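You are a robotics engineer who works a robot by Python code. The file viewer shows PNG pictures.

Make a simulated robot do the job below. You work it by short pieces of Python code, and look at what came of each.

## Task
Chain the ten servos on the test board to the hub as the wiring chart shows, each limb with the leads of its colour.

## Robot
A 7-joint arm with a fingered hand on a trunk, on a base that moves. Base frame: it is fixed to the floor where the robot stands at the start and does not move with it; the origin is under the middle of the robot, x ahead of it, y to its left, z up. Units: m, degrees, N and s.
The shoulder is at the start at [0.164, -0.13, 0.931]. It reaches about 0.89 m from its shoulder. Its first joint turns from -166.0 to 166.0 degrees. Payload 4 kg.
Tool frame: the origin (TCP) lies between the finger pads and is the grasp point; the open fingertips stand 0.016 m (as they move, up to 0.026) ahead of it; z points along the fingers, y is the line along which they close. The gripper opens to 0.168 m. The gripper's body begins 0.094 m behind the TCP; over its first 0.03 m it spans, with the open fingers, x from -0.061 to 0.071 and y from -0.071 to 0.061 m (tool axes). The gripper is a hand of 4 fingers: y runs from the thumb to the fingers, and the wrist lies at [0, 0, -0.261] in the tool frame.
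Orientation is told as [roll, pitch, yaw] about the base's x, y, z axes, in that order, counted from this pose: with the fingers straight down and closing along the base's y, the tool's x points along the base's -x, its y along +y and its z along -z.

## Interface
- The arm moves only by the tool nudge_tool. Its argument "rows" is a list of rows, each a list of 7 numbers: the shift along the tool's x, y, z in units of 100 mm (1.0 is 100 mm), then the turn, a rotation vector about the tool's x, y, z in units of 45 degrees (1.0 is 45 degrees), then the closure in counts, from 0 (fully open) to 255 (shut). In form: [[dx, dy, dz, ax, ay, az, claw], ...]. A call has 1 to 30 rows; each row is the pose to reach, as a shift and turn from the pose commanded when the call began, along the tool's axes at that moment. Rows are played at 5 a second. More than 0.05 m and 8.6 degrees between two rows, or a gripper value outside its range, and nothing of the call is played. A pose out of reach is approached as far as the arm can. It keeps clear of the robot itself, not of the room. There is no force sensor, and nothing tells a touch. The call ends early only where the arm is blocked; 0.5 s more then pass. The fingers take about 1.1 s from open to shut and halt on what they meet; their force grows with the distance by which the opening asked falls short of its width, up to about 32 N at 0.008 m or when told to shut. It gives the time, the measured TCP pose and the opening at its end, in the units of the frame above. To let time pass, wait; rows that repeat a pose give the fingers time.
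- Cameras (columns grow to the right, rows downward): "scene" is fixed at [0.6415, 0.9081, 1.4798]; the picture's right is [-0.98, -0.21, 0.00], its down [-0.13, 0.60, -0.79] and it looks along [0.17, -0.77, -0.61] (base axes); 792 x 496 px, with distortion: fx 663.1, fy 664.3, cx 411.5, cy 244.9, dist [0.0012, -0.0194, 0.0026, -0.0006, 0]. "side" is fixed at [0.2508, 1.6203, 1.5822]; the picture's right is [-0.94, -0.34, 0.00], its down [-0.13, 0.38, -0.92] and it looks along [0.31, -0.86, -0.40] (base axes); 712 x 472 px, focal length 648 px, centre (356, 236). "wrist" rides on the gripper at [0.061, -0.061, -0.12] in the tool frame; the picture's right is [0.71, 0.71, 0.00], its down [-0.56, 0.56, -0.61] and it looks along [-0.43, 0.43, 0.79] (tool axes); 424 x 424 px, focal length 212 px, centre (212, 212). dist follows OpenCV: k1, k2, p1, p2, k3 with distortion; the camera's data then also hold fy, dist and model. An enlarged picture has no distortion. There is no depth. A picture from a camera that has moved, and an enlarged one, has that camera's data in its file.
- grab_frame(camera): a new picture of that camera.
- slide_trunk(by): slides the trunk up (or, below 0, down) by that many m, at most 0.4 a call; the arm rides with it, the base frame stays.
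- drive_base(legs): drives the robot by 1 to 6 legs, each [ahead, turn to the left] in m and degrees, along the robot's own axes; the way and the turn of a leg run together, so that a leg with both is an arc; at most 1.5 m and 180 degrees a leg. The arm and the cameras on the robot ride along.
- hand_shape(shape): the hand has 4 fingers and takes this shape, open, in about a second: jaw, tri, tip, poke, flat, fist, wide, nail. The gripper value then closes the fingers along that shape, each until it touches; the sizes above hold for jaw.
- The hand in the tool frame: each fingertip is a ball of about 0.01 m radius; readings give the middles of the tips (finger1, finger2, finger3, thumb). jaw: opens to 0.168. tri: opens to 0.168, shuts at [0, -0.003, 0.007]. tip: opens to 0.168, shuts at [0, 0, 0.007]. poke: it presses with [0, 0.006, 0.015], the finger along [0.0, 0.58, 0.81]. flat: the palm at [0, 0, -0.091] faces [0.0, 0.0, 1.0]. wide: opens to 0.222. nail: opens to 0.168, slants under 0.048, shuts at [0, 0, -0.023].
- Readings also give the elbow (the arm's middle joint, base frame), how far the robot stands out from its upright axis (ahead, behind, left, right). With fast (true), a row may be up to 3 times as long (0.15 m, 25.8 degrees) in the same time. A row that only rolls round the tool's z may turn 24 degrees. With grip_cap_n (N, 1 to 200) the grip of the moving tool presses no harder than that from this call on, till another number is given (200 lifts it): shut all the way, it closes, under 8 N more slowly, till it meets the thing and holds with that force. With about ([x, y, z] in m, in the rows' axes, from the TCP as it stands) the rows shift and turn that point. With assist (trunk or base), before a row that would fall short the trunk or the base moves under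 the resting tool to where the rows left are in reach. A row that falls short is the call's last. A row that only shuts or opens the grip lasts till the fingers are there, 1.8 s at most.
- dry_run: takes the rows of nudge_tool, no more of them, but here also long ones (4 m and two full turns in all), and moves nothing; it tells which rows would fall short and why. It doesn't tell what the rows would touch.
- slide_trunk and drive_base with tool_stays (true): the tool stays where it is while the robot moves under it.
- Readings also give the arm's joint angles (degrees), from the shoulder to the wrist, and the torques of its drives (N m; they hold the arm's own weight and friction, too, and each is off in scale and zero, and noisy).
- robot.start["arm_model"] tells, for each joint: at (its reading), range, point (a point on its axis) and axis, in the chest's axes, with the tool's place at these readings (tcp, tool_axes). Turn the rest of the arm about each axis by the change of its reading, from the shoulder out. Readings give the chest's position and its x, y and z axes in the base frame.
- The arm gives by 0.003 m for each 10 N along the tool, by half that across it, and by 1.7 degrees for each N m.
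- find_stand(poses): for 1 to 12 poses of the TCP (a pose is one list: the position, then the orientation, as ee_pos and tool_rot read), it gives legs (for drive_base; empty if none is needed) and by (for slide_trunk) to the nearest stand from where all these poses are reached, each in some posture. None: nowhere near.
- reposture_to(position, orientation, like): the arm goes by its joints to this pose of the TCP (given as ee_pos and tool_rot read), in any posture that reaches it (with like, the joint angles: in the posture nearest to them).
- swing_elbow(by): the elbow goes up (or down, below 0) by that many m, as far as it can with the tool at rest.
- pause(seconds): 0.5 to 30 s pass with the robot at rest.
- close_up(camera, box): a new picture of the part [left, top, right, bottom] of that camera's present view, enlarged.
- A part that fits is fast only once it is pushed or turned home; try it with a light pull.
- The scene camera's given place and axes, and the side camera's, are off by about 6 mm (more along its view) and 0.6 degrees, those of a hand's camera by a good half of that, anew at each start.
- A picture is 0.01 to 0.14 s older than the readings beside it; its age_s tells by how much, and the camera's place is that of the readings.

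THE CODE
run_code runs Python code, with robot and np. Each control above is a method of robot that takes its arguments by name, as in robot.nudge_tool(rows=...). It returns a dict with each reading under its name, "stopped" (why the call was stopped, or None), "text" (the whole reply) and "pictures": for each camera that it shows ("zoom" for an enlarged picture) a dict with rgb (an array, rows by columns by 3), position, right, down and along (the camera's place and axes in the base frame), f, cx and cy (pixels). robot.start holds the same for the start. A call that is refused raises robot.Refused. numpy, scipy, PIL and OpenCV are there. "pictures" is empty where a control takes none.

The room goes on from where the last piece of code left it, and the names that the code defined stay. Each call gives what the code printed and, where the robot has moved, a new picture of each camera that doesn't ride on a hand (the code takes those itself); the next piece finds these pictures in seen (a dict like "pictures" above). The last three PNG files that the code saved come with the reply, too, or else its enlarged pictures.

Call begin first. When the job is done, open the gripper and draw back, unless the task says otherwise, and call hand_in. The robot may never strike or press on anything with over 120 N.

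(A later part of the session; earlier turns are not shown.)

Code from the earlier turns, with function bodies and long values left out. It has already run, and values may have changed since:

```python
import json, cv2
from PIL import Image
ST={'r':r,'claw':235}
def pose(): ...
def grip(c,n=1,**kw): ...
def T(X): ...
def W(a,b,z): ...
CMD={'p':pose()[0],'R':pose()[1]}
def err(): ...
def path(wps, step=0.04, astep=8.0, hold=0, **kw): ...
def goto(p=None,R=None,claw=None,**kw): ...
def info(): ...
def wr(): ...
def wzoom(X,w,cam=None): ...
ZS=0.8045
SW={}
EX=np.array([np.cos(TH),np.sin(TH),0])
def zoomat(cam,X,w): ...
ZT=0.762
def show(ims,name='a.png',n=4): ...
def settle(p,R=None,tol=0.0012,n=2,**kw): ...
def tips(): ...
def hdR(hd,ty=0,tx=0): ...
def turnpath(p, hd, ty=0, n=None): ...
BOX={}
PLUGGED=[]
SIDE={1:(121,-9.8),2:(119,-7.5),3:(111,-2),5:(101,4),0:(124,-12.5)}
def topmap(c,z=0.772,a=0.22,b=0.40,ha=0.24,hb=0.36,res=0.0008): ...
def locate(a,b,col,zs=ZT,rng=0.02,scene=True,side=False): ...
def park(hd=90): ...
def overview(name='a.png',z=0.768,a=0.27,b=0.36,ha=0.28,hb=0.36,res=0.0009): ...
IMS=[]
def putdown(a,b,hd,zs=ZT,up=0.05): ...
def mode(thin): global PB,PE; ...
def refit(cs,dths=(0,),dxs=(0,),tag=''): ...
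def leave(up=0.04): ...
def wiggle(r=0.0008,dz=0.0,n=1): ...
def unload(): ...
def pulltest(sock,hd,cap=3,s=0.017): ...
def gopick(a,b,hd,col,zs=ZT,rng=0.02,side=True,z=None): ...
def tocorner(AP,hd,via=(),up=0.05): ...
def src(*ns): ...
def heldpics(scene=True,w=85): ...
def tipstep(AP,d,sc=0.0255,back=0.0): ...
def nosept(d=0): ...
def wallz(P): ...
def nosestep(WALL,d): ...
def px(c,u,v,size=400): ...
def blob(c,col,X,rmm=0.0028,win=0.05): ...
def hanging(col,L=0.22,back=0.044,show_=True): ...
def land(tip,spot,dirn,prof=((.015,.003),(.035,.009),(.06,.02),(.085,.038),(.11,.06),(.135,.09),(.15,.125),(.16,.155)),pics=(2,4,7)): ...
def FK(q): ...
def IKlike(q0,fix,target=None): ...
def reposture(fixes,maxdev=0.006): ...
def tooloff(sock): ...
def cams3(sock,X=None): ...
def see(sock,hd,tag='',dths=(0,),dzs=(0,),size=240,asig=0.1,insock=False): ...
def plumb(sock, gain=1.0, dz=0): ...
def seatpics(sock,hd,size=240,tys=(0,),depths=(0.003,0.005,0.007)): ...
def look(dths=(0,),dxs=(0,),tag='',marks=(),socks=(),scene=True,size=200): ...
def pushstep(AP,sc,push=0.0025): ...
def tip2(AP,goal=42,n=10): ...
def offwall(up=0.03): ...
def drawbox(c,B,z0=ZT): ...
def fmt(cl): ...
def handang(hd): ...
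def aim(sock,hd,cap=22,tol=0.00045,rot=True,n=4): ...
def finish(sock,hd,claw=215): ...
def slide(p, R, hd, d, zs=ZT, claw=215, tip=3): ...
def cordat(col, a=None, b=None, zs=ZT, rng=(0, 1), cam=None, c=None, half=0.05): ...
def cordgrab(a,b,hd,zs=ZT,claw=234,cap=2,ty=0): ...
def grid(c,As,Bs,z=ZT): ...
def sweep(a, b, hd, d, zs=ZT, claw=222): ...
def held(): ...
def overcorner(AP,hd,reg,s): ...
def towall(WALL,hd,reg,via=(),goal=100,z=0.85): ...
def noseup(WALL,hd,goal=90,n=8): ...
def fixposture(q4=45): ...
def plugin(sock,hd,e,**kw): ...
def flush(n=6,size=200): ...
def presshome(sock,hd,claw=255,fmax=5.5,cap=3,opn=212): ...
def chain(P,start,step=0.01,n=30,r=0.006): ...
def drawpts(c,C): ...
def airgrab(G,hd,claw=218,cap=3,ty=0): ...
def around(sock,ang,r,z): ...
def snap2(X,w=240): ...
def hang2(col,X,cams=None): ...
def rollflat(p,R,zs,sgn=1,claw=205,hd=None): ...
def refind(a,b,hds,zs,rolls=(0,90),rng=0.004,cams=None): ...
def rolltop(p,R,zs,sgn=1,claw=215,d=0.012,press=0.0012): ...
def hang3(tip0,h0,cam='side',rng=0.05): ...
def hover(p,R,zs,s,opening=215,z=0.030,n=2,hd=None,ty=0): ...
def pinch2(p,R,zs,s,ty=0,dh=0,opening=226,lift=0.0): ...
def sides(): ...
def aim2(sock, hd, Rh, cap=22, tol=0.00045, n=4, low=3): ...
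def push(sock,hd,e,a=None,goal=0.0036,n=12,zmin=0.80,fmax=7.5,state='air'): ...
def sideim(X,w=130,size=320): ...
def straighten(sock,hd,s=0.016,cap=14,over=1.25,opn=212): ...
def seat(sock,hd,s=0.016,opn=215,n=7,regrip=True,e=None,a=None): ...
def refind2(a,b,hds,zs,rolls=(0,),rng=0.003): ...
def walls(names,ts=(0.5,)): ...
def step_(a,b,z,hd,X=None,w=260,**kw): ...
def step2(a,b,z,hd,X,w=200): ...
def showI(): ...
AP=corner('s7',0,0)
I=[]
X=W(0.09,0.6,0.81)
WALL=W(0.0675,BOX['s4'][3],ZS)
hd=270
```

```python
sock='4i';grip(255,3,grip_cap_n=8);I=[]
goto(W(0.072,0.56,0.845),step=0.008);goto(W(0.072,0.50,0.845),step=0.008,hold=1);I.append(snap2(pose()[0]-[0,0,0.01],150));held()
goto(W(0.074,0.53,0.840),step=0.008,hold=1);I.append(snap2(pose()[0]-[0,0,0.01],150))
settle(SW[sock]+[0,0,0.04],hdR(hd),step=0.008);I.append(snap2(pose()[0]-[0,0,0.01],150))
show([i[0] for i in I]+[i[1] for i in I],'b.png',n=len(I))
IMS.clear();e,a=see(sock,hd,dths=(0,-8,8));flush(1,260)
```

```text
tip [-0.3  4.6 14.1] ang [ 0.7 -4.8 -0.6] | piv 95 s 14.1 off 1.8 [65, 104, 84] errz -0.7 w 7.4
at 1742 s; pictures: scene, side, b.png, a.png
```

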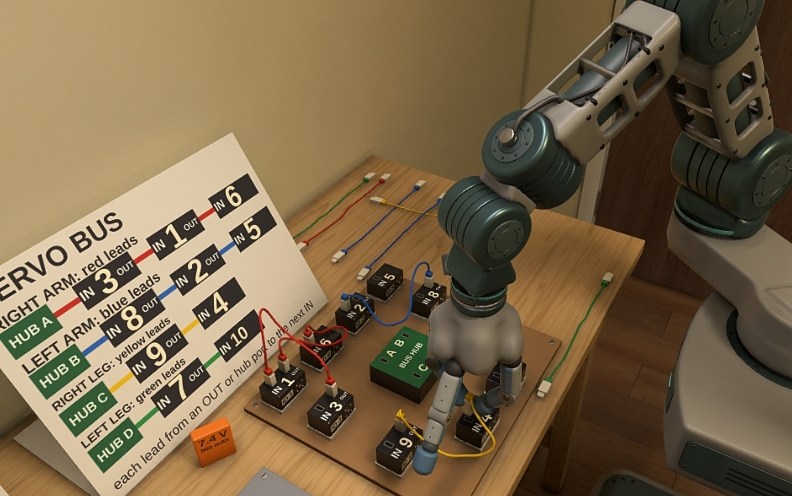

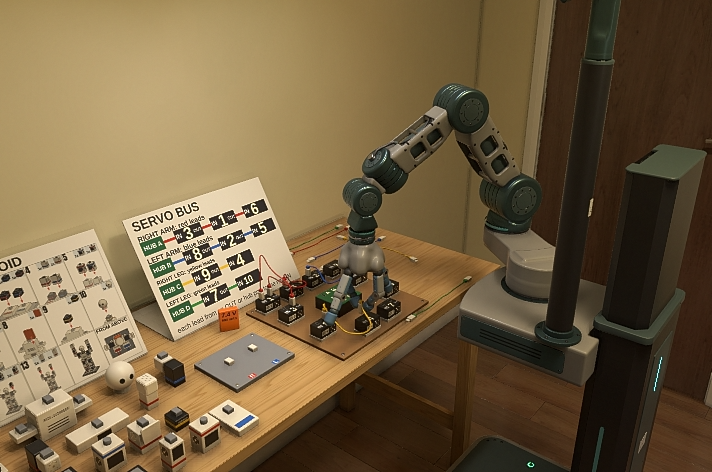

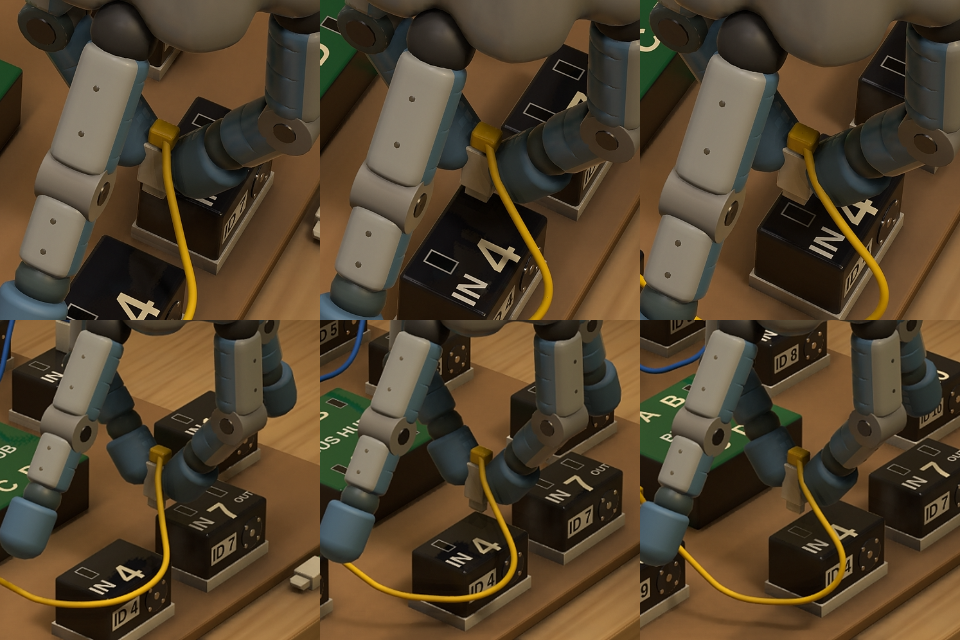

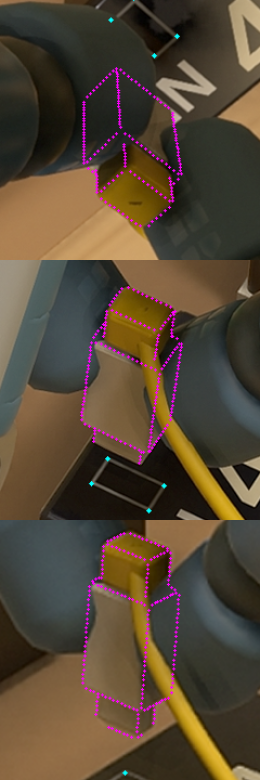

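```python
try:
    e,a=aim(sock,hd)
    e,a=push(sock,hd,e,a,n=10)
finally: flush(8)
```

```text
10mm tip [-0.7 -0.1 11.6] ang [ 0.4 -5.3 -0.3] | piv 95 s 12.9 off 1.6 [56, 95, 85] errz -0.0 w 7.3 
4mm tip [ 1.1 -0.2  3.8] ang [-0.1  0.4 -0.3] | piv 95 s 14.2 off 2.1 [51, 99, 99] errz 1.3 w 7.3 
ctr tip [ 0.  -0.2  1.1] ang [ 0.  -1.1 -0.1] | piv 96 s 13.4 off 1.7 [61, 96, 92] errz 0.9 w 7.3 
hand [-0.4  5.3  0.3] clear at 4 mm deep {'rear': (26.8, 's9'), 'pinch': (5.7, 's4'), 'front': (15.5, 's7')}
down tip [-0.1 -0.3 -0.9] ang [ 0.3  0.9 -0.5] | piv 94 s 12.6 off 1.3 [57, 103, 95] errz 0.1 w 7.3 
push tip [-0.2 -0.2 -1.6] ang [-0.6  0.2 -0.1] | piv 95 s 13.5 off 1.9 [69, 98, 100] errz 0.5 w 7.4 
push tip [-0.3  0.  -2.7] ang [ 0.3  0.  -0.5] | piv 95 s 14.2 off 2.3 [64, 105, 98] errz 2.2 w 7.5 
push tip [-0.3 -0.3 -3.4] ang [ 0.1 -1.1  0.1] | piv 96 s 12.3 off 1.5 [52, 100, 86] errz 3.8 w 7.5 
push tip [-0.2 -0.1 -6.3] ang [-0.6 -0.6 -0. ] | piv 96 s 12.9 off 1.8 [51, 98, 91] errz 3.1 w 7.6 
z 0.8240 front [99.  5.] rear [-97.   4.]
at 1756 s; pictures: scene, side, a.png
```

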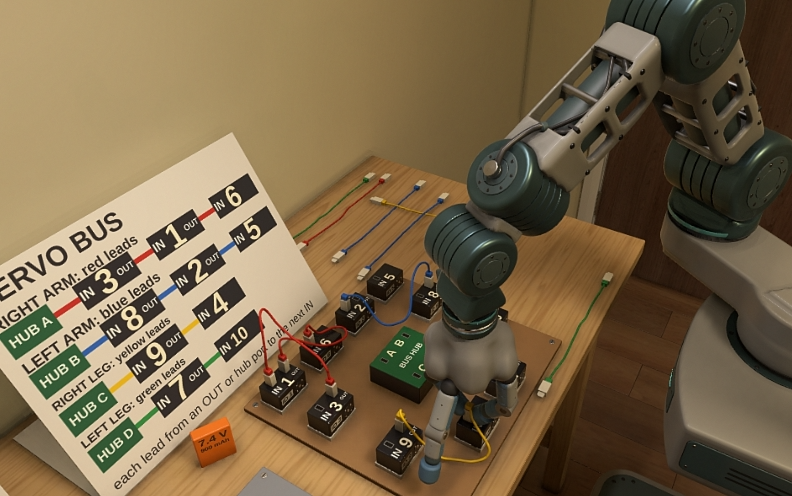

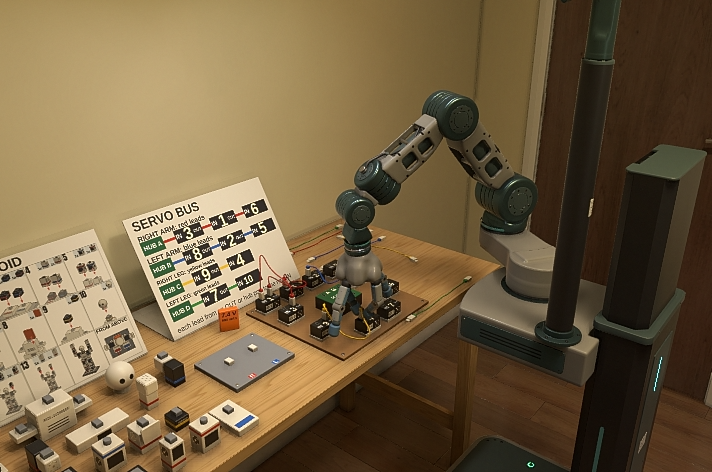

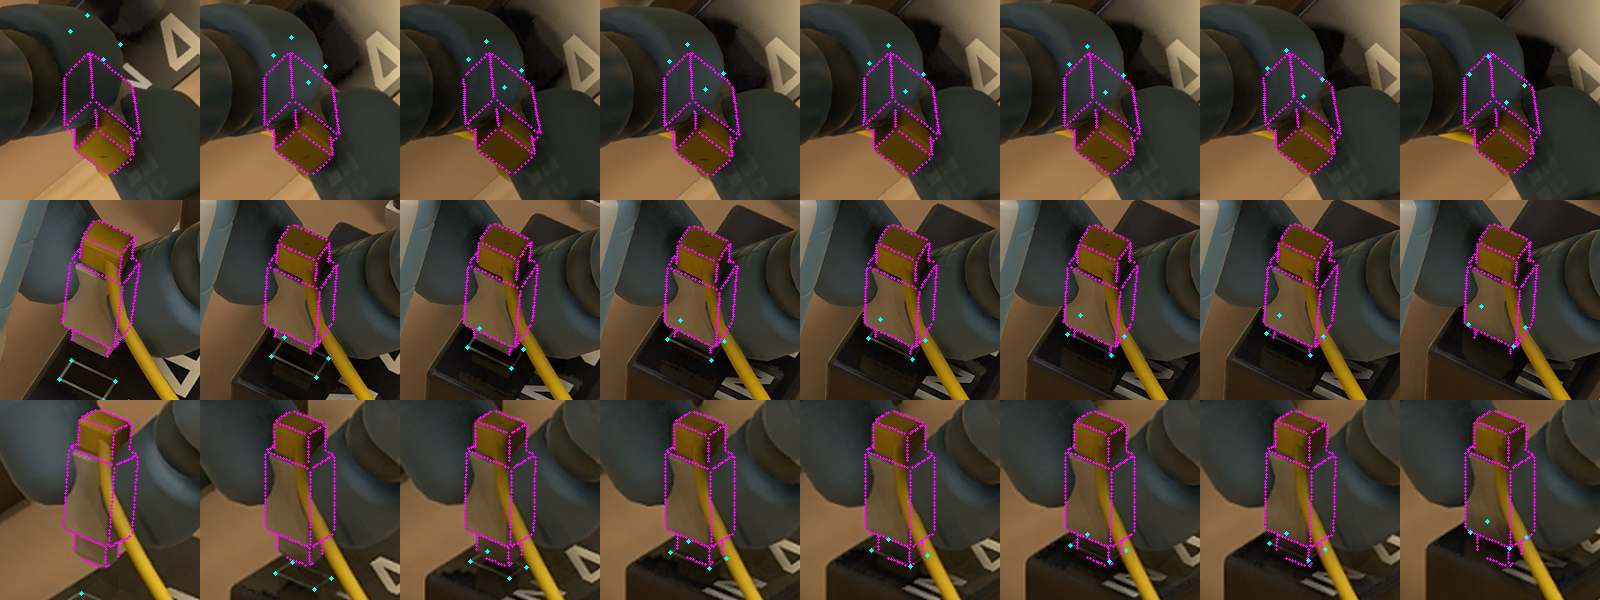

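```python
IMS.clear();seat(sock,hd,regrip=False,e=e,a=a);flush(3,260);print(PLUGGED)
goto(CMD['p']+[0,0,0.08],claw=200,step=0.015)
path(turnpath(W(0.09,0.40,0.97),180));park(90);overview('b.png')
```

```text
seat tip [-0.1 -0.1 -7. ] ang [-0.3 -0.3 -0.2] | piv 95 s 13.1 off 2.0 [55, 99, 91] errz 2.2 w 7.6 
seat tip [-0.1 -0.1 -7.1] ang [-0.1 -0.6 -0.1] | piv 96 s 12.6 off 1.9 [59, 98, 82] errz 3.7 w 7.9 
insock tip [ 0.  -0.3 -7.1] ang [0.3 0.3 0.1] | piv 95 s 20.1 off 1.5 y -0.5 [113, 136, 121]
DEPTH 7.1
['8o', '2i', '6i', '1o', '3o', '1i', '9o', '4i']
at 1772 s; pictures: scene, side, a.png, b.png
```

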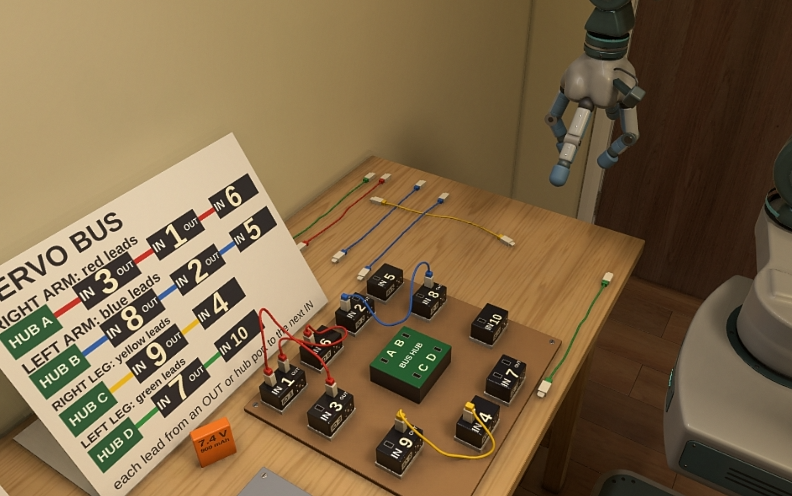

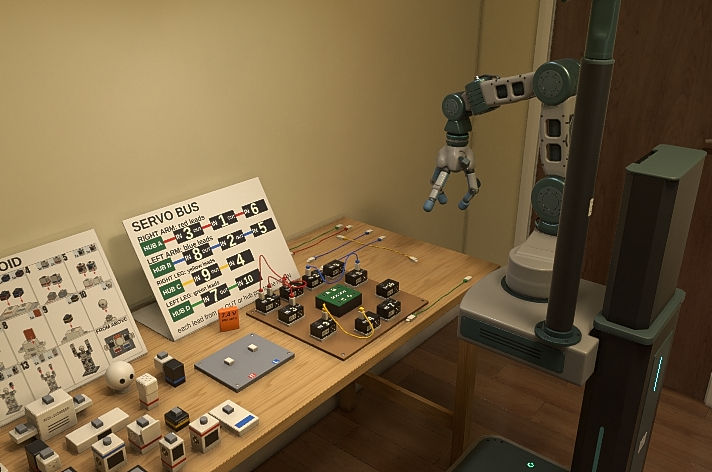

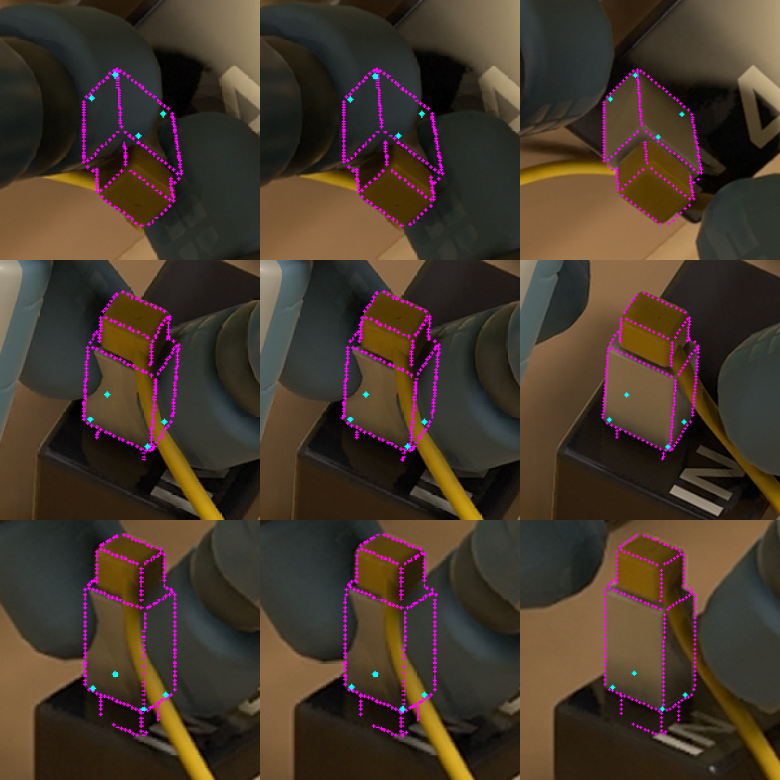

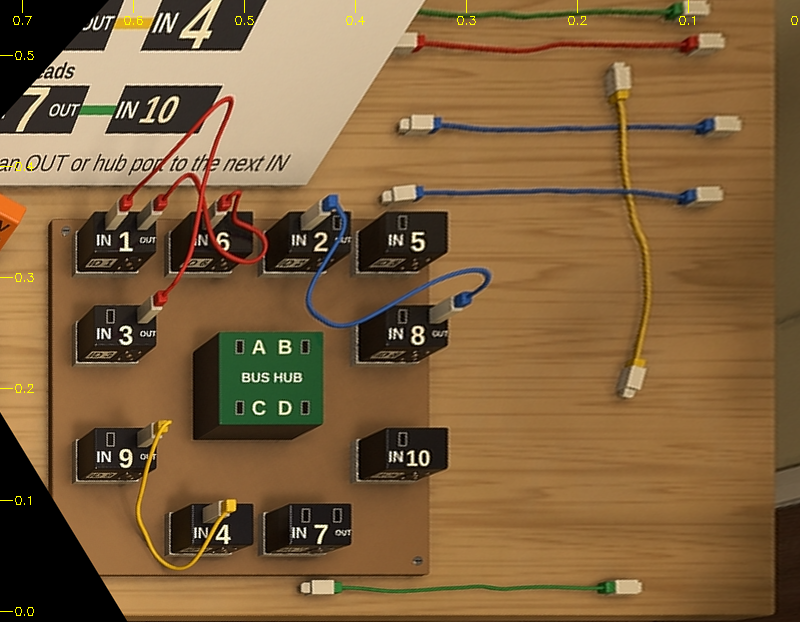

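```python
print(SIDE);info()
path(turnpath(W(0.30,0.16,0.92),160),hold=1)
print(ST['r']['joint angles'])
path(turnpath(W(0.42,0.165,0.85),160),hold=1,step=0.02)
print(ST['r']['joint angles'],np.round(err(),1),sides())
p,R,ims=refind(0.478,0.163,(0,10),ZT,rolls=(0,),rng=0.006)
c_=wr();show([cv2.resize(i,(320,320)) for i in ims]+[cv2.resize(c_['rgb'],(320,320))])
Image.fromarray(topmap(c_,z=0.764,a=0.45,b=0.17,ha=0.2,hb=0.2,res=0.0006)).save('b.png')
```

```text
{1: (121, -9.8), 2: (119, -7.5), 3: (111, -2), 5: (101, 4), 0: (124, -12.5), 25: (97, 4.8)}
t 1771.7 T [0.1009 0.1305 0.9688] err [ 0.9  0.5 -1.2 -0.2  0.1  0.2] w 0.0364 q [79.9, -73.8, 1.3, 115.2, -0.5, 63.4, -5.3]
[61.3, -58.4, 36.0, 76.7, -0.7, 67.4, -72.1]
[37.4, -30.6, 62.0, 44.4, -0.9, 73.6, -75.6] [-0.6 -0.4 -0.6 -0.2 -0.   0.1] front [124. -12.] rear [-124.  -13.]
centre [0.4782 0.1605 0.7649] heading 4.2 down -0.1 widthaxis az -85.8 el 2.0 [114, 114, 123]
at 1776 s; pictures: scene, side, a.png, b.png
```

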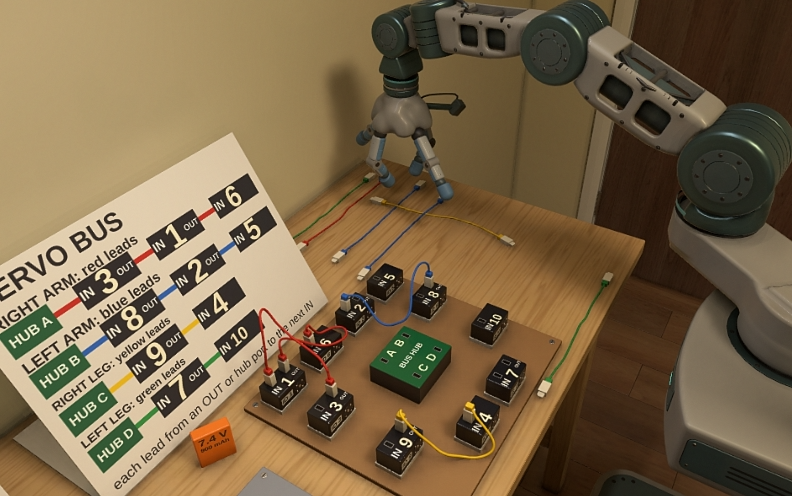

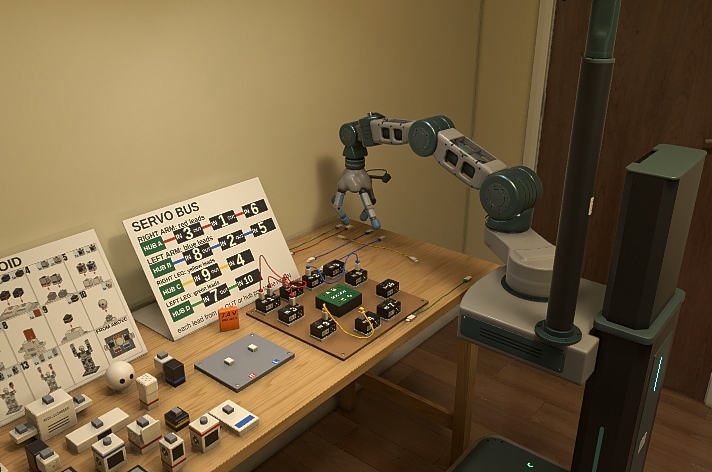

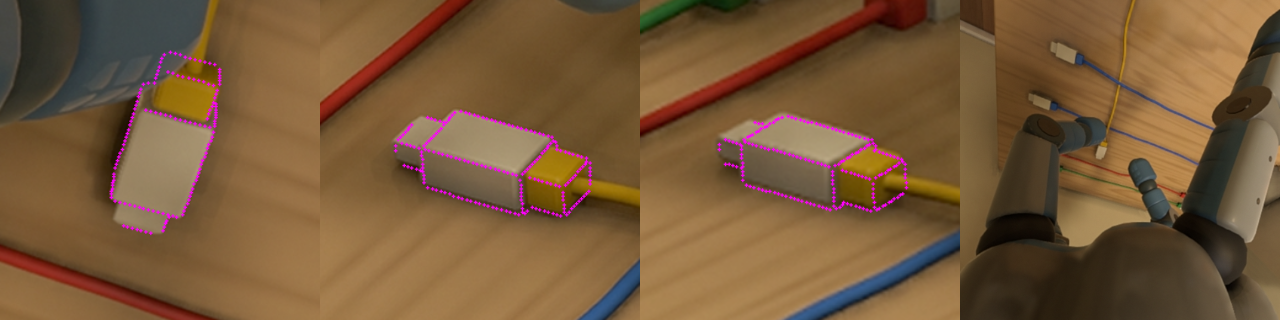

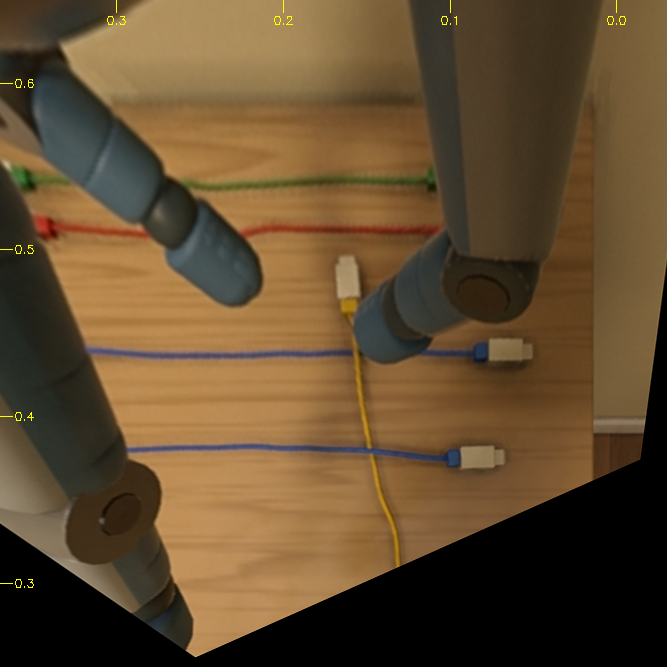

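```python
I=[]
for X in (W(0.38,0.147,0.764),W(0.4375,0.157,0.764)):
    I+=[cv2.resize(wzoom(X,70)['rgb'],(300,300)),cv2.resize(zoomat('scene',X,130)['rgb'][:,147:645],(300,300)),cv2.resize(zoomat('side',X,118)['rgb'][:,120:592],(300,300))]
show(I,n=3)
```

```text
at 1776 s; pictures: a.png
```

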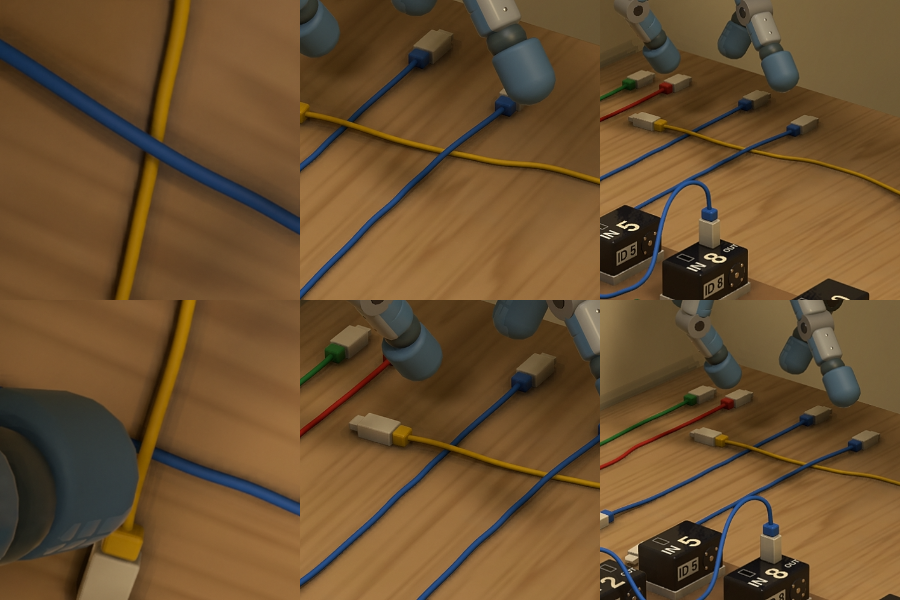

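```python
goto(CMD['p']+[0,0,0.04])
p,R=gopick(0.208,0.15,165,'yellow',side=False)
s=0.0135
pinch2(p,R,ZT,s,lift=0.012)
I=[];X=W(0.42,0.16,0.764)
for d in (0.02,0.02):
    goto(CMD['p']-EX*d,step=0.006,hold=2);held();I.append(snap2(X,150))
showI()
```

```text
guess 1.50 0.2100 0.1484 162
centre [0.2098 0.1483 0.7648] heading 164.0 down 0.3 widthaxis az 74.1 el 2.1 [156, 116]
{'rear': (15.8, 'table'), 'front': (15.8, 'table')}
pinch [ 0.2 -1.4  0.8 -0.2 -0.   0.1] -0.1 w 11.9 side x 123 z -12.0 | f2 [-0.3 15.8  6. ] th [ -0.4 -13.4   6.2]
at 1790 s; pictures: scene, side, b.png, a.png
```

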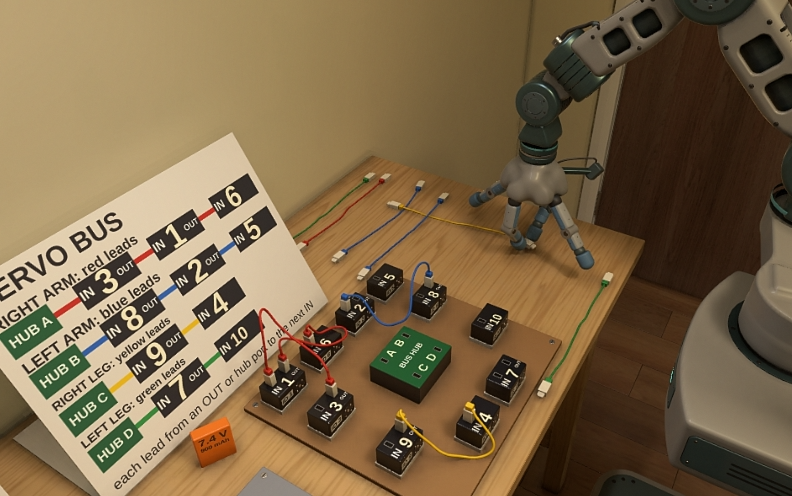

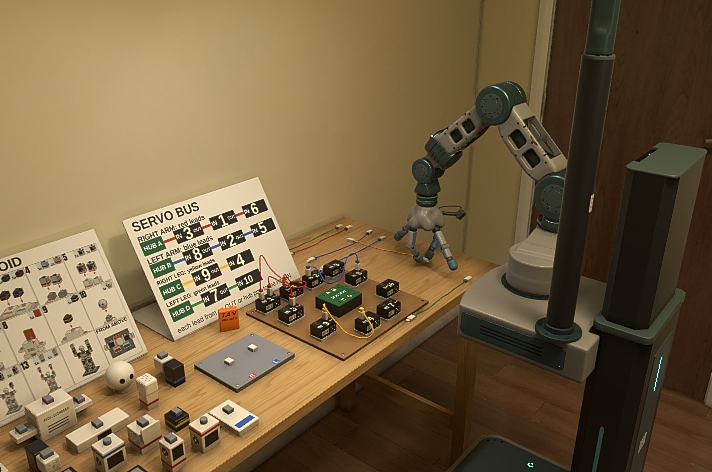

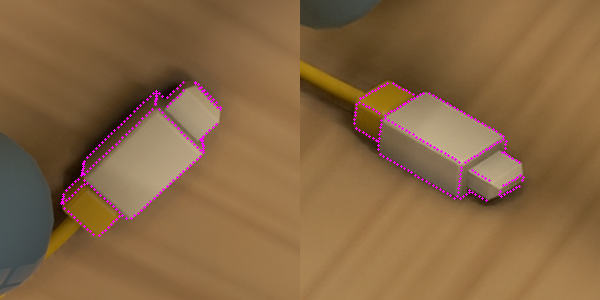

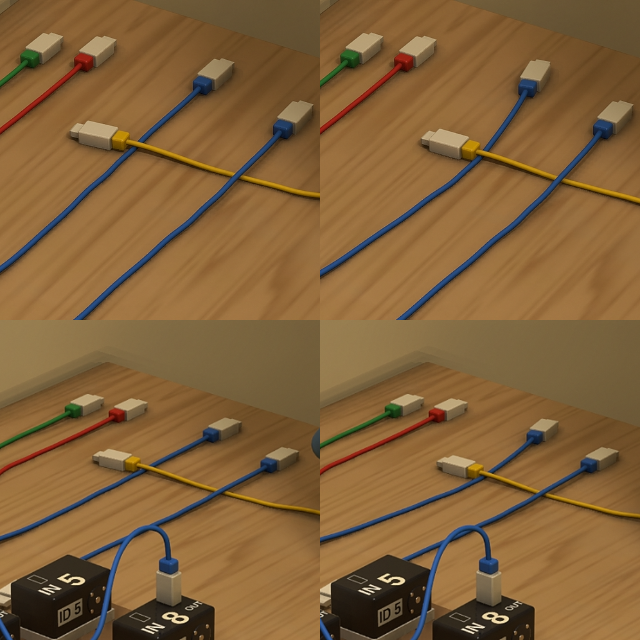

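```python
goto(CMD['p']+EX*0.008,step=0.006)
path(turnpath(W(0.185,0.21,ZT+0.028),158),step=0.01)
putdown(0.205,0.265,148)
path(turnpath(W(0.30,0.2,0.88),175),step=0.03)
settle(W(0.425,0.16,0.83),hdR(180),claw=200,tol=0.002);ST['hd']=180
mode(False);p,R,ims=locate(0.44,0.16,'yellow',rng=0.02);print(ST['r']['joint angles'])
show([cv2.resize(i,(320,320)) for i in ims]+snap2(W(0.35,0.18,0.77),260))
```

```text
guess 1.06 0.4440 0.1576 12
centre [0.4452 0.1562 0.7657] heading 6.6 down 0.1 widthaxis az -83.5 el -3.3 [83, 130]
[36.3, -29.0, 65.8, 41.3, 0.0, 73.0, -97.1]
at 1801 s; pictures: scene, side, a.png
```

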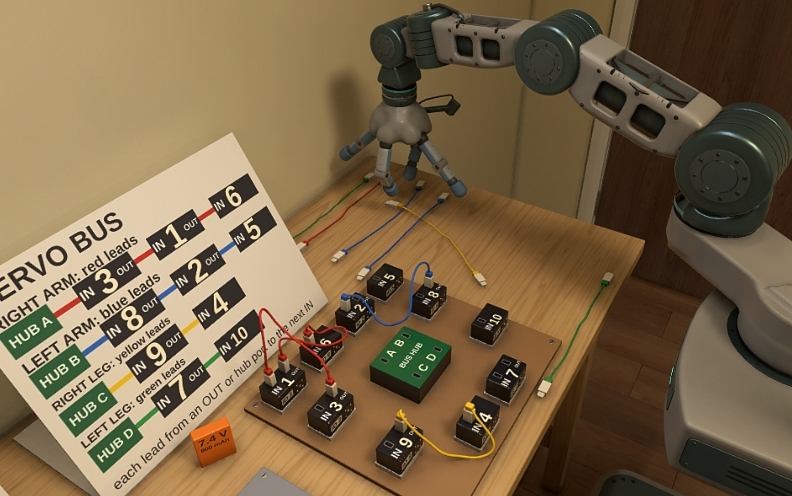

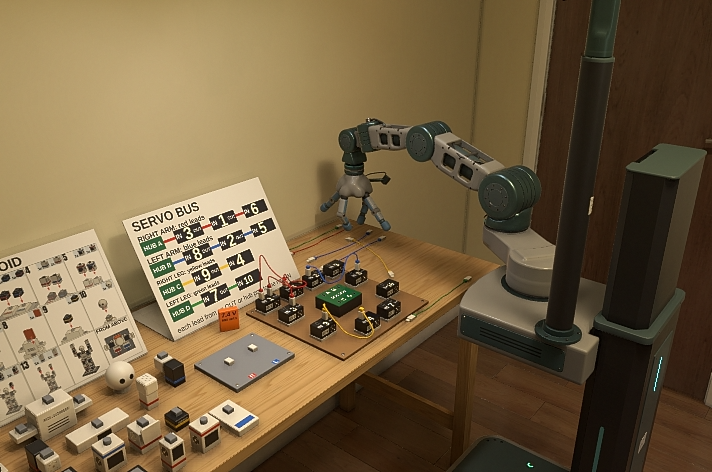

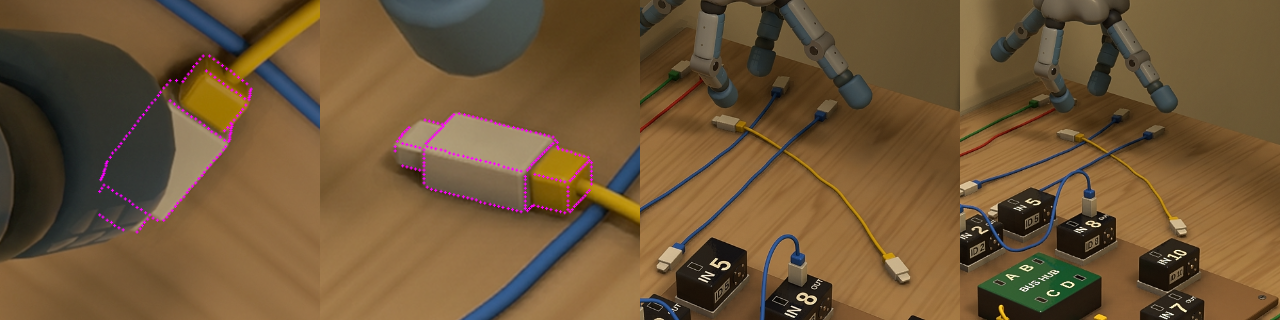

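```python
settle(W(0.442,0.156,ZT+0.036),hdR(186),claw=215,step=0.01,grip_cap_n=1);ST['hd']=186
p,R,ims=refind(0.445,0.156,(6,),ZT,rolls=(0,))
pinch2(p,R,ZT,0.010,dh=180,lift=0.018);I=[];X=W(0.35,0.15,0.77)
try:
    step2(0.40,0.135,ZT+0.036,172,X,170)
    step2(0.355,0.11,ZT+0.036,155,X,170)
    step2(0.315,0.085,ZT+0.034,135,X,170)
    putdown(0.315,0.085,135);I.append(snap2(X,240))
finally: showI()
```

```text
centre [0.445  0.1552 0.7648] heading 5.4 down 0.6 widthaxis az -84.6 el -2.5 [93, 83, 81]
{'rear': (15.8, 'table'), 'front': (15.8, 'table')}
pinch [ 0.6  1.9  0.8  0.1 -0.   0.1] 0.8 w 10.1 side x 121 z -9.5 | f2 [-0.1 15.   6.7] th [  0.5 -13.9   5.4]
Traceback (most recent call last):
  File "code241", line 4, in <module>
    pinch2(p,R,ZT,0.010,dh=180,lift=0.018);I=[];X=W(0.35,0.15,0.77)
    ~~~~~~^^^^^^^^^^^^^^^^^^^^^^^^^^^^^^^^
  File "code195", line 21, in pinch2
    if lift: goto(CMD['p']+[0,0,lift],step=0.004,hold=1);held()
                                                         ~~~~^^
  File "code162", line 2, in held
    if ST['r']['grip_width']<0.004: raise RuntimeError('dropped')
                                    ^^^^^^^^^^^^^^^^^^^^^^^^^^^^^
RuntimeError: dropped
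at 1812 s; pictures: scene, side, 4006_zoom.png, 4007_zoom.png, 4008_zoom.png
```

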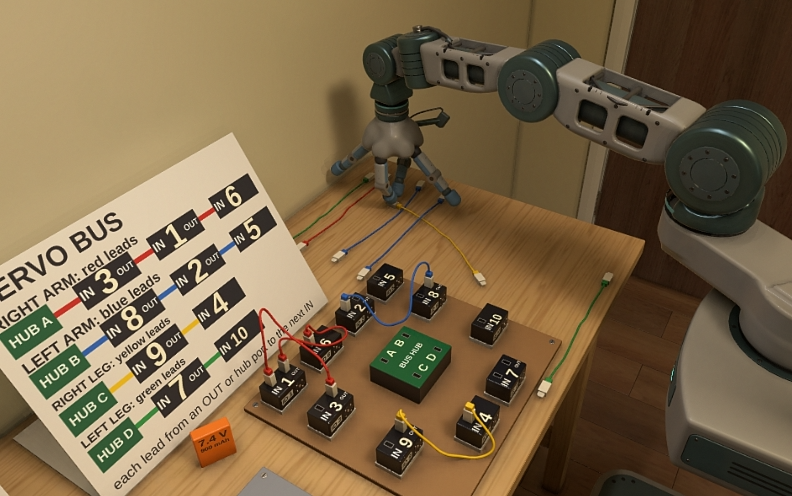

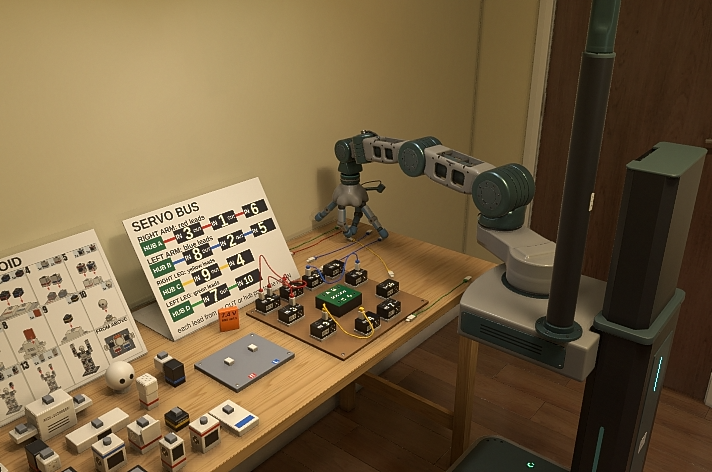

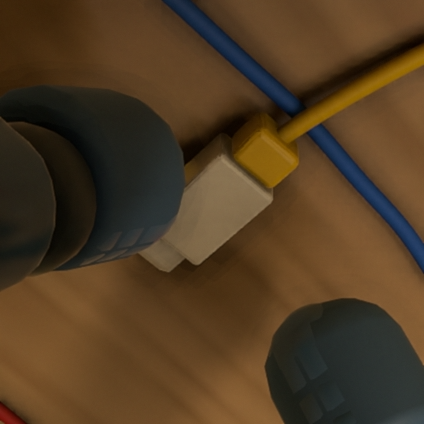

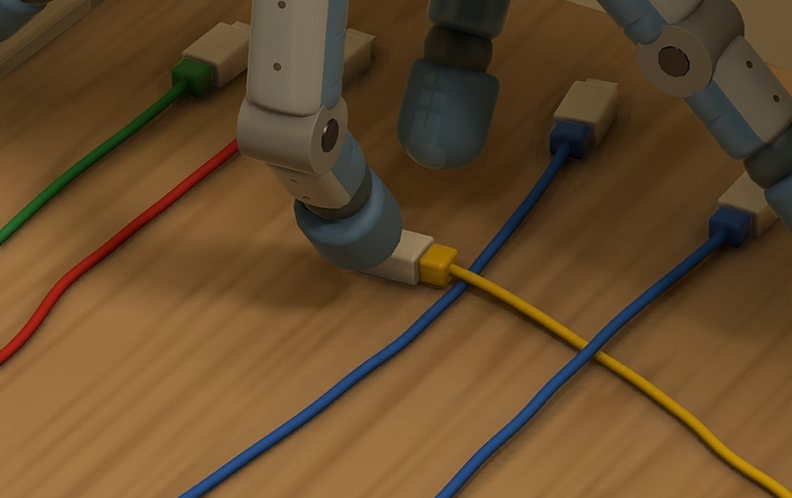

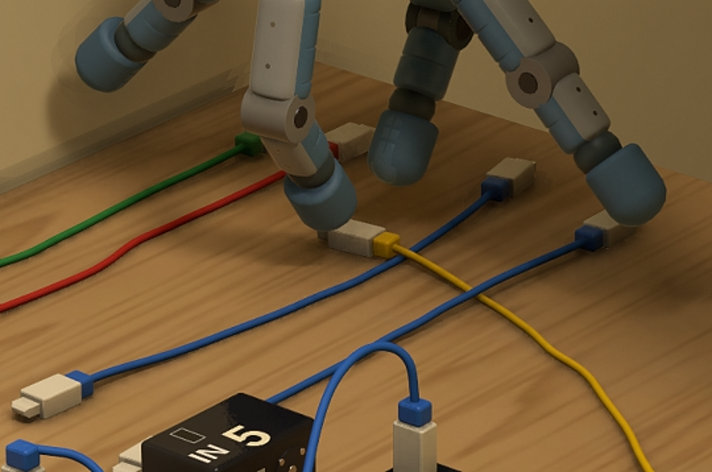

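```python
print(tips())
goto(CMD['p']+[0,0,0.03],claw=200,step=0.015)
settle(W(0.40,0.16,0.83),hdR(90),tol=0.002);ST['hd']=90
c_=wr();X=W(0.40,0.16,0.764)
show([wzoom(X,150)['rgb'],cv2.resize(zoomat('scene',X,130)['rgb'][:,147:645],(424,424)),wzoom(W(0.377,0.17,0.764),70)['rgb']],n=3)
```

```text
w 0.0 side x 124 z -13.6 | f2 [0.3 9.1 7.7] th [ 0.2 -6.9  7.2]
at 1817 s; pictures: scene, side, a.png
```

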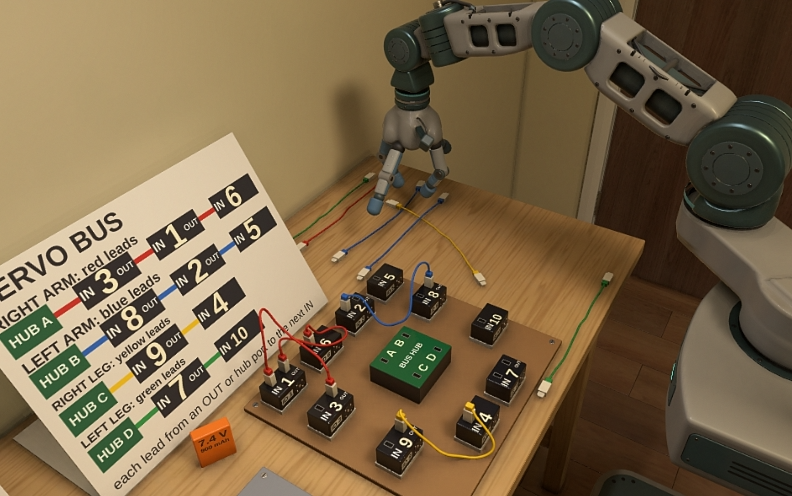

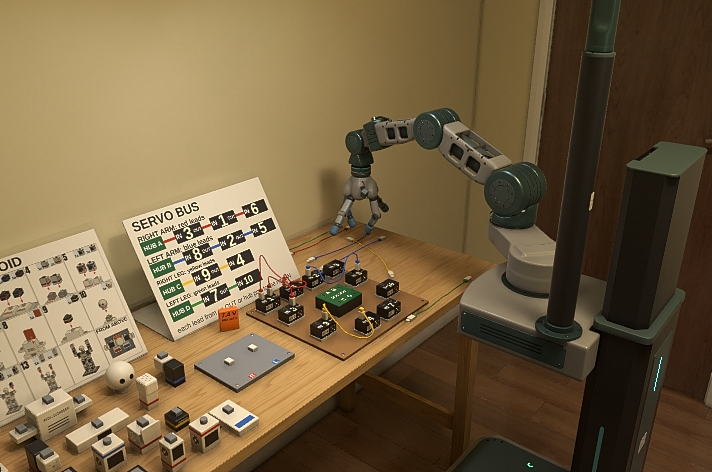

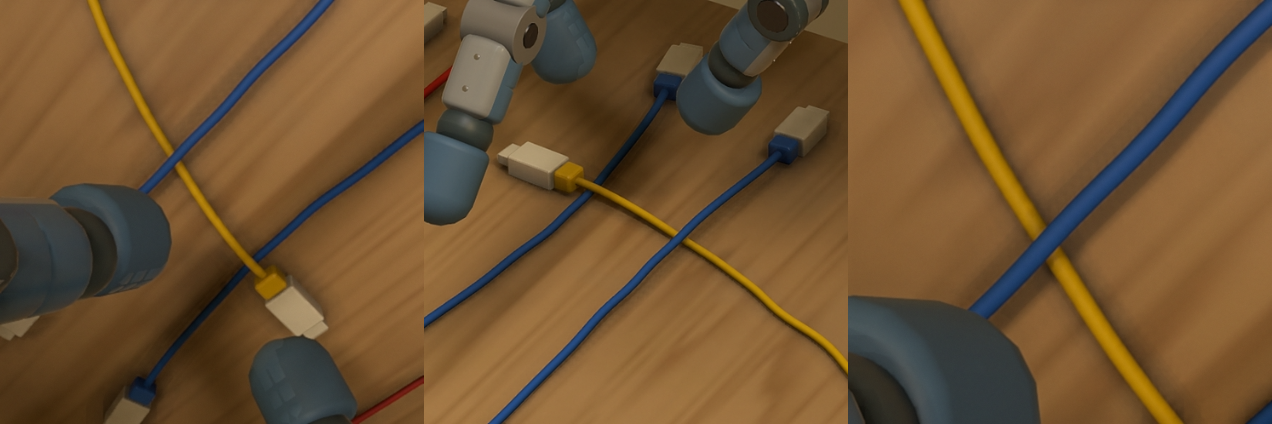

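```python
goto(CMD['p']+[0,0,0.04])
p,R=gopick(0.203,0.267,148,'yellow',side=False,z=0.845)
pinch2(p,R,ZT,0.012,lift=0.010)
path(turnpath(W(0.185,0.19,ZT+0.027),172),step=0.01);held()
putdown(0.183,0.10,195)
park(180);overview()
```

```text
guess 1.58 0.2038 0.2666 144
centre [0.2045 0.2672 0.7637] heading 142.9 down -0.1 widthaxis az 52.9 el -0.7 [116, 125]
{'rear': (15.8, 'table'), 'front': (2.8, 's10')}
pinch [ 0.4 -0.8  0.9 -0.   0.   0.1] 0.5 w 8.7 side x 123 z -10.6 | f2 [-0.4 14.7  7.1] th [ -0.1 -14.    7.2]
at 1840 s; pictures: scene, side, b.png, a.png
```

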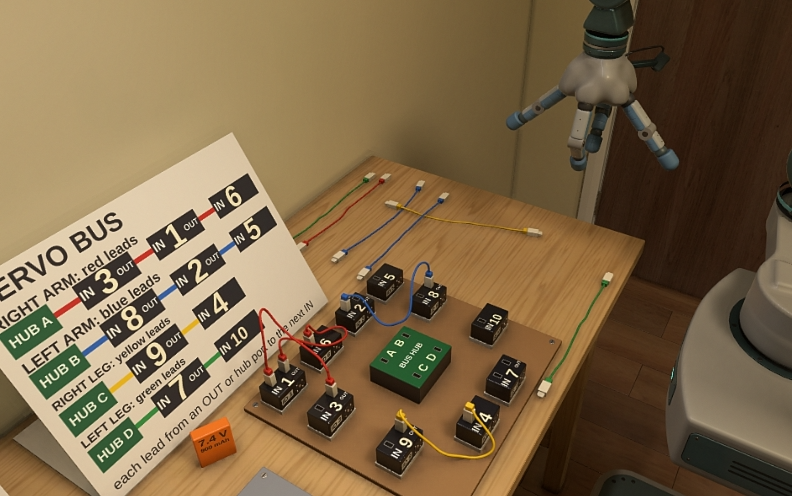

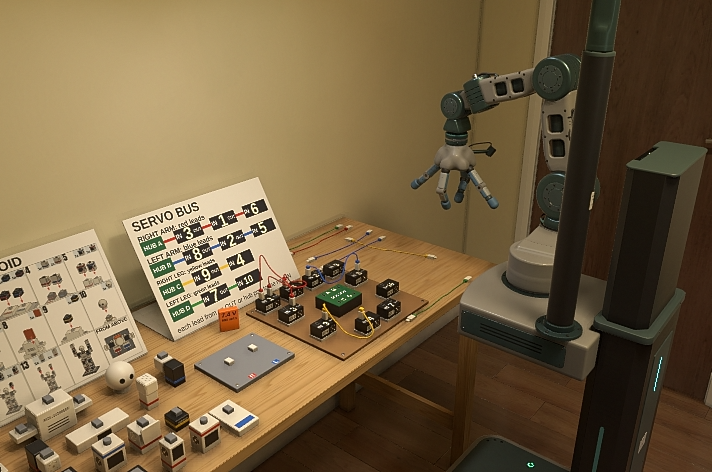

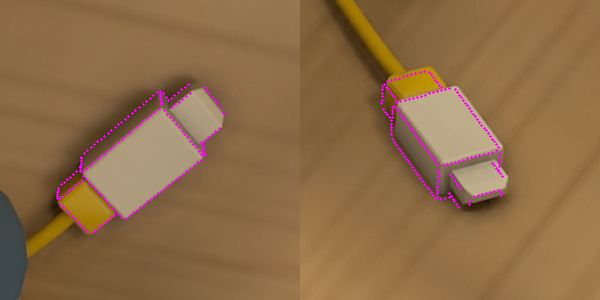

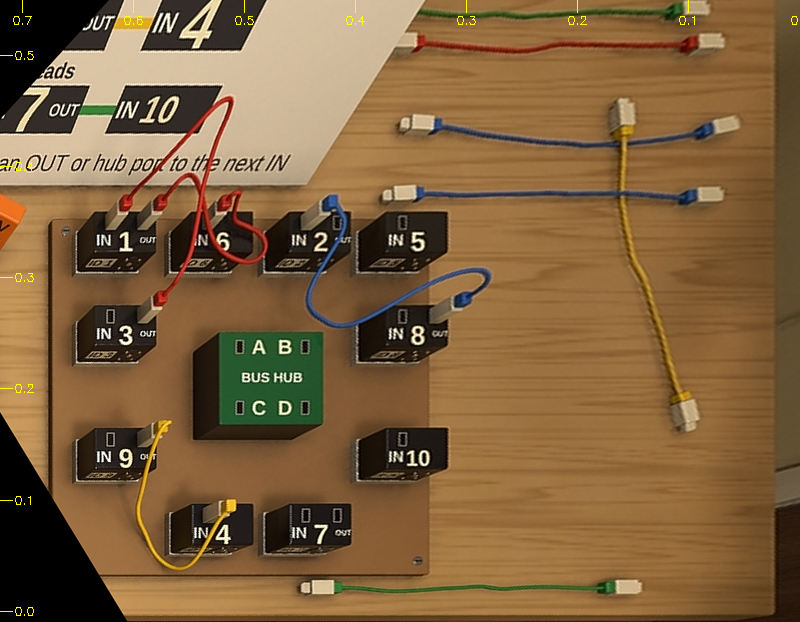

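```python
path(turnpath(W(0.374,0.09,0.90),90))
settle(W(0.374,0.08,0.83),hdR(90),claw=200,tol=0.002)
mode(False);p,R,ims=locate(0.374,0.085,'blue',rng=0.015)
settle(W(0.374,0.087,ZT+0.036),hdR(90),claw=215,step=0.01,grip_cap_n=1)
c=T(p-R[:,2]*0.00975);p,R,ims=refind(c[0],c[1],(-90,),ZT,rolls=(0,))
show(ims,'b.png')
pinch2(p,R,ZT,0.013,dh=180,lift=0.010);I=[];X=W(0.29,0.22,0.77)
try:
    step2(0.33,0.105,ZT+0.032,60,X,220)
    step2(0.27,0.15,ZT+0.036,35,X,220)
    step2(0.20,0.19,ZT+0.034,15,X,220)
    step2(0.12,0.20,ZT+0.028,5,X,220)
finally: showI()
```

```text
guess 1.58 0.3750 0.0836 -90
centre [0.3756 0.0826 0.765 ] heading -88.7 down 0.7 widthaxis az -178.7 el -2.0 [160, 141]
centre [0.3748 0.0827 0.7643] heading -89.4 down -0.5 widthaxis az -179.4 el -1.4 [132, 134, 112]
{'rear': (15.8, 'table'), 'front': (15.8, 'table')}
pinch [-0.6  1.5  0.1  0.   0.  -0. ] 0.6 w 11.3 side x 123 z -10.3 | f2 [ 0.2 16.4  6. ] th [ -0.2 -14.3   6. ]
at 1876 s; pictures: scene, side, b.png, a.png
```

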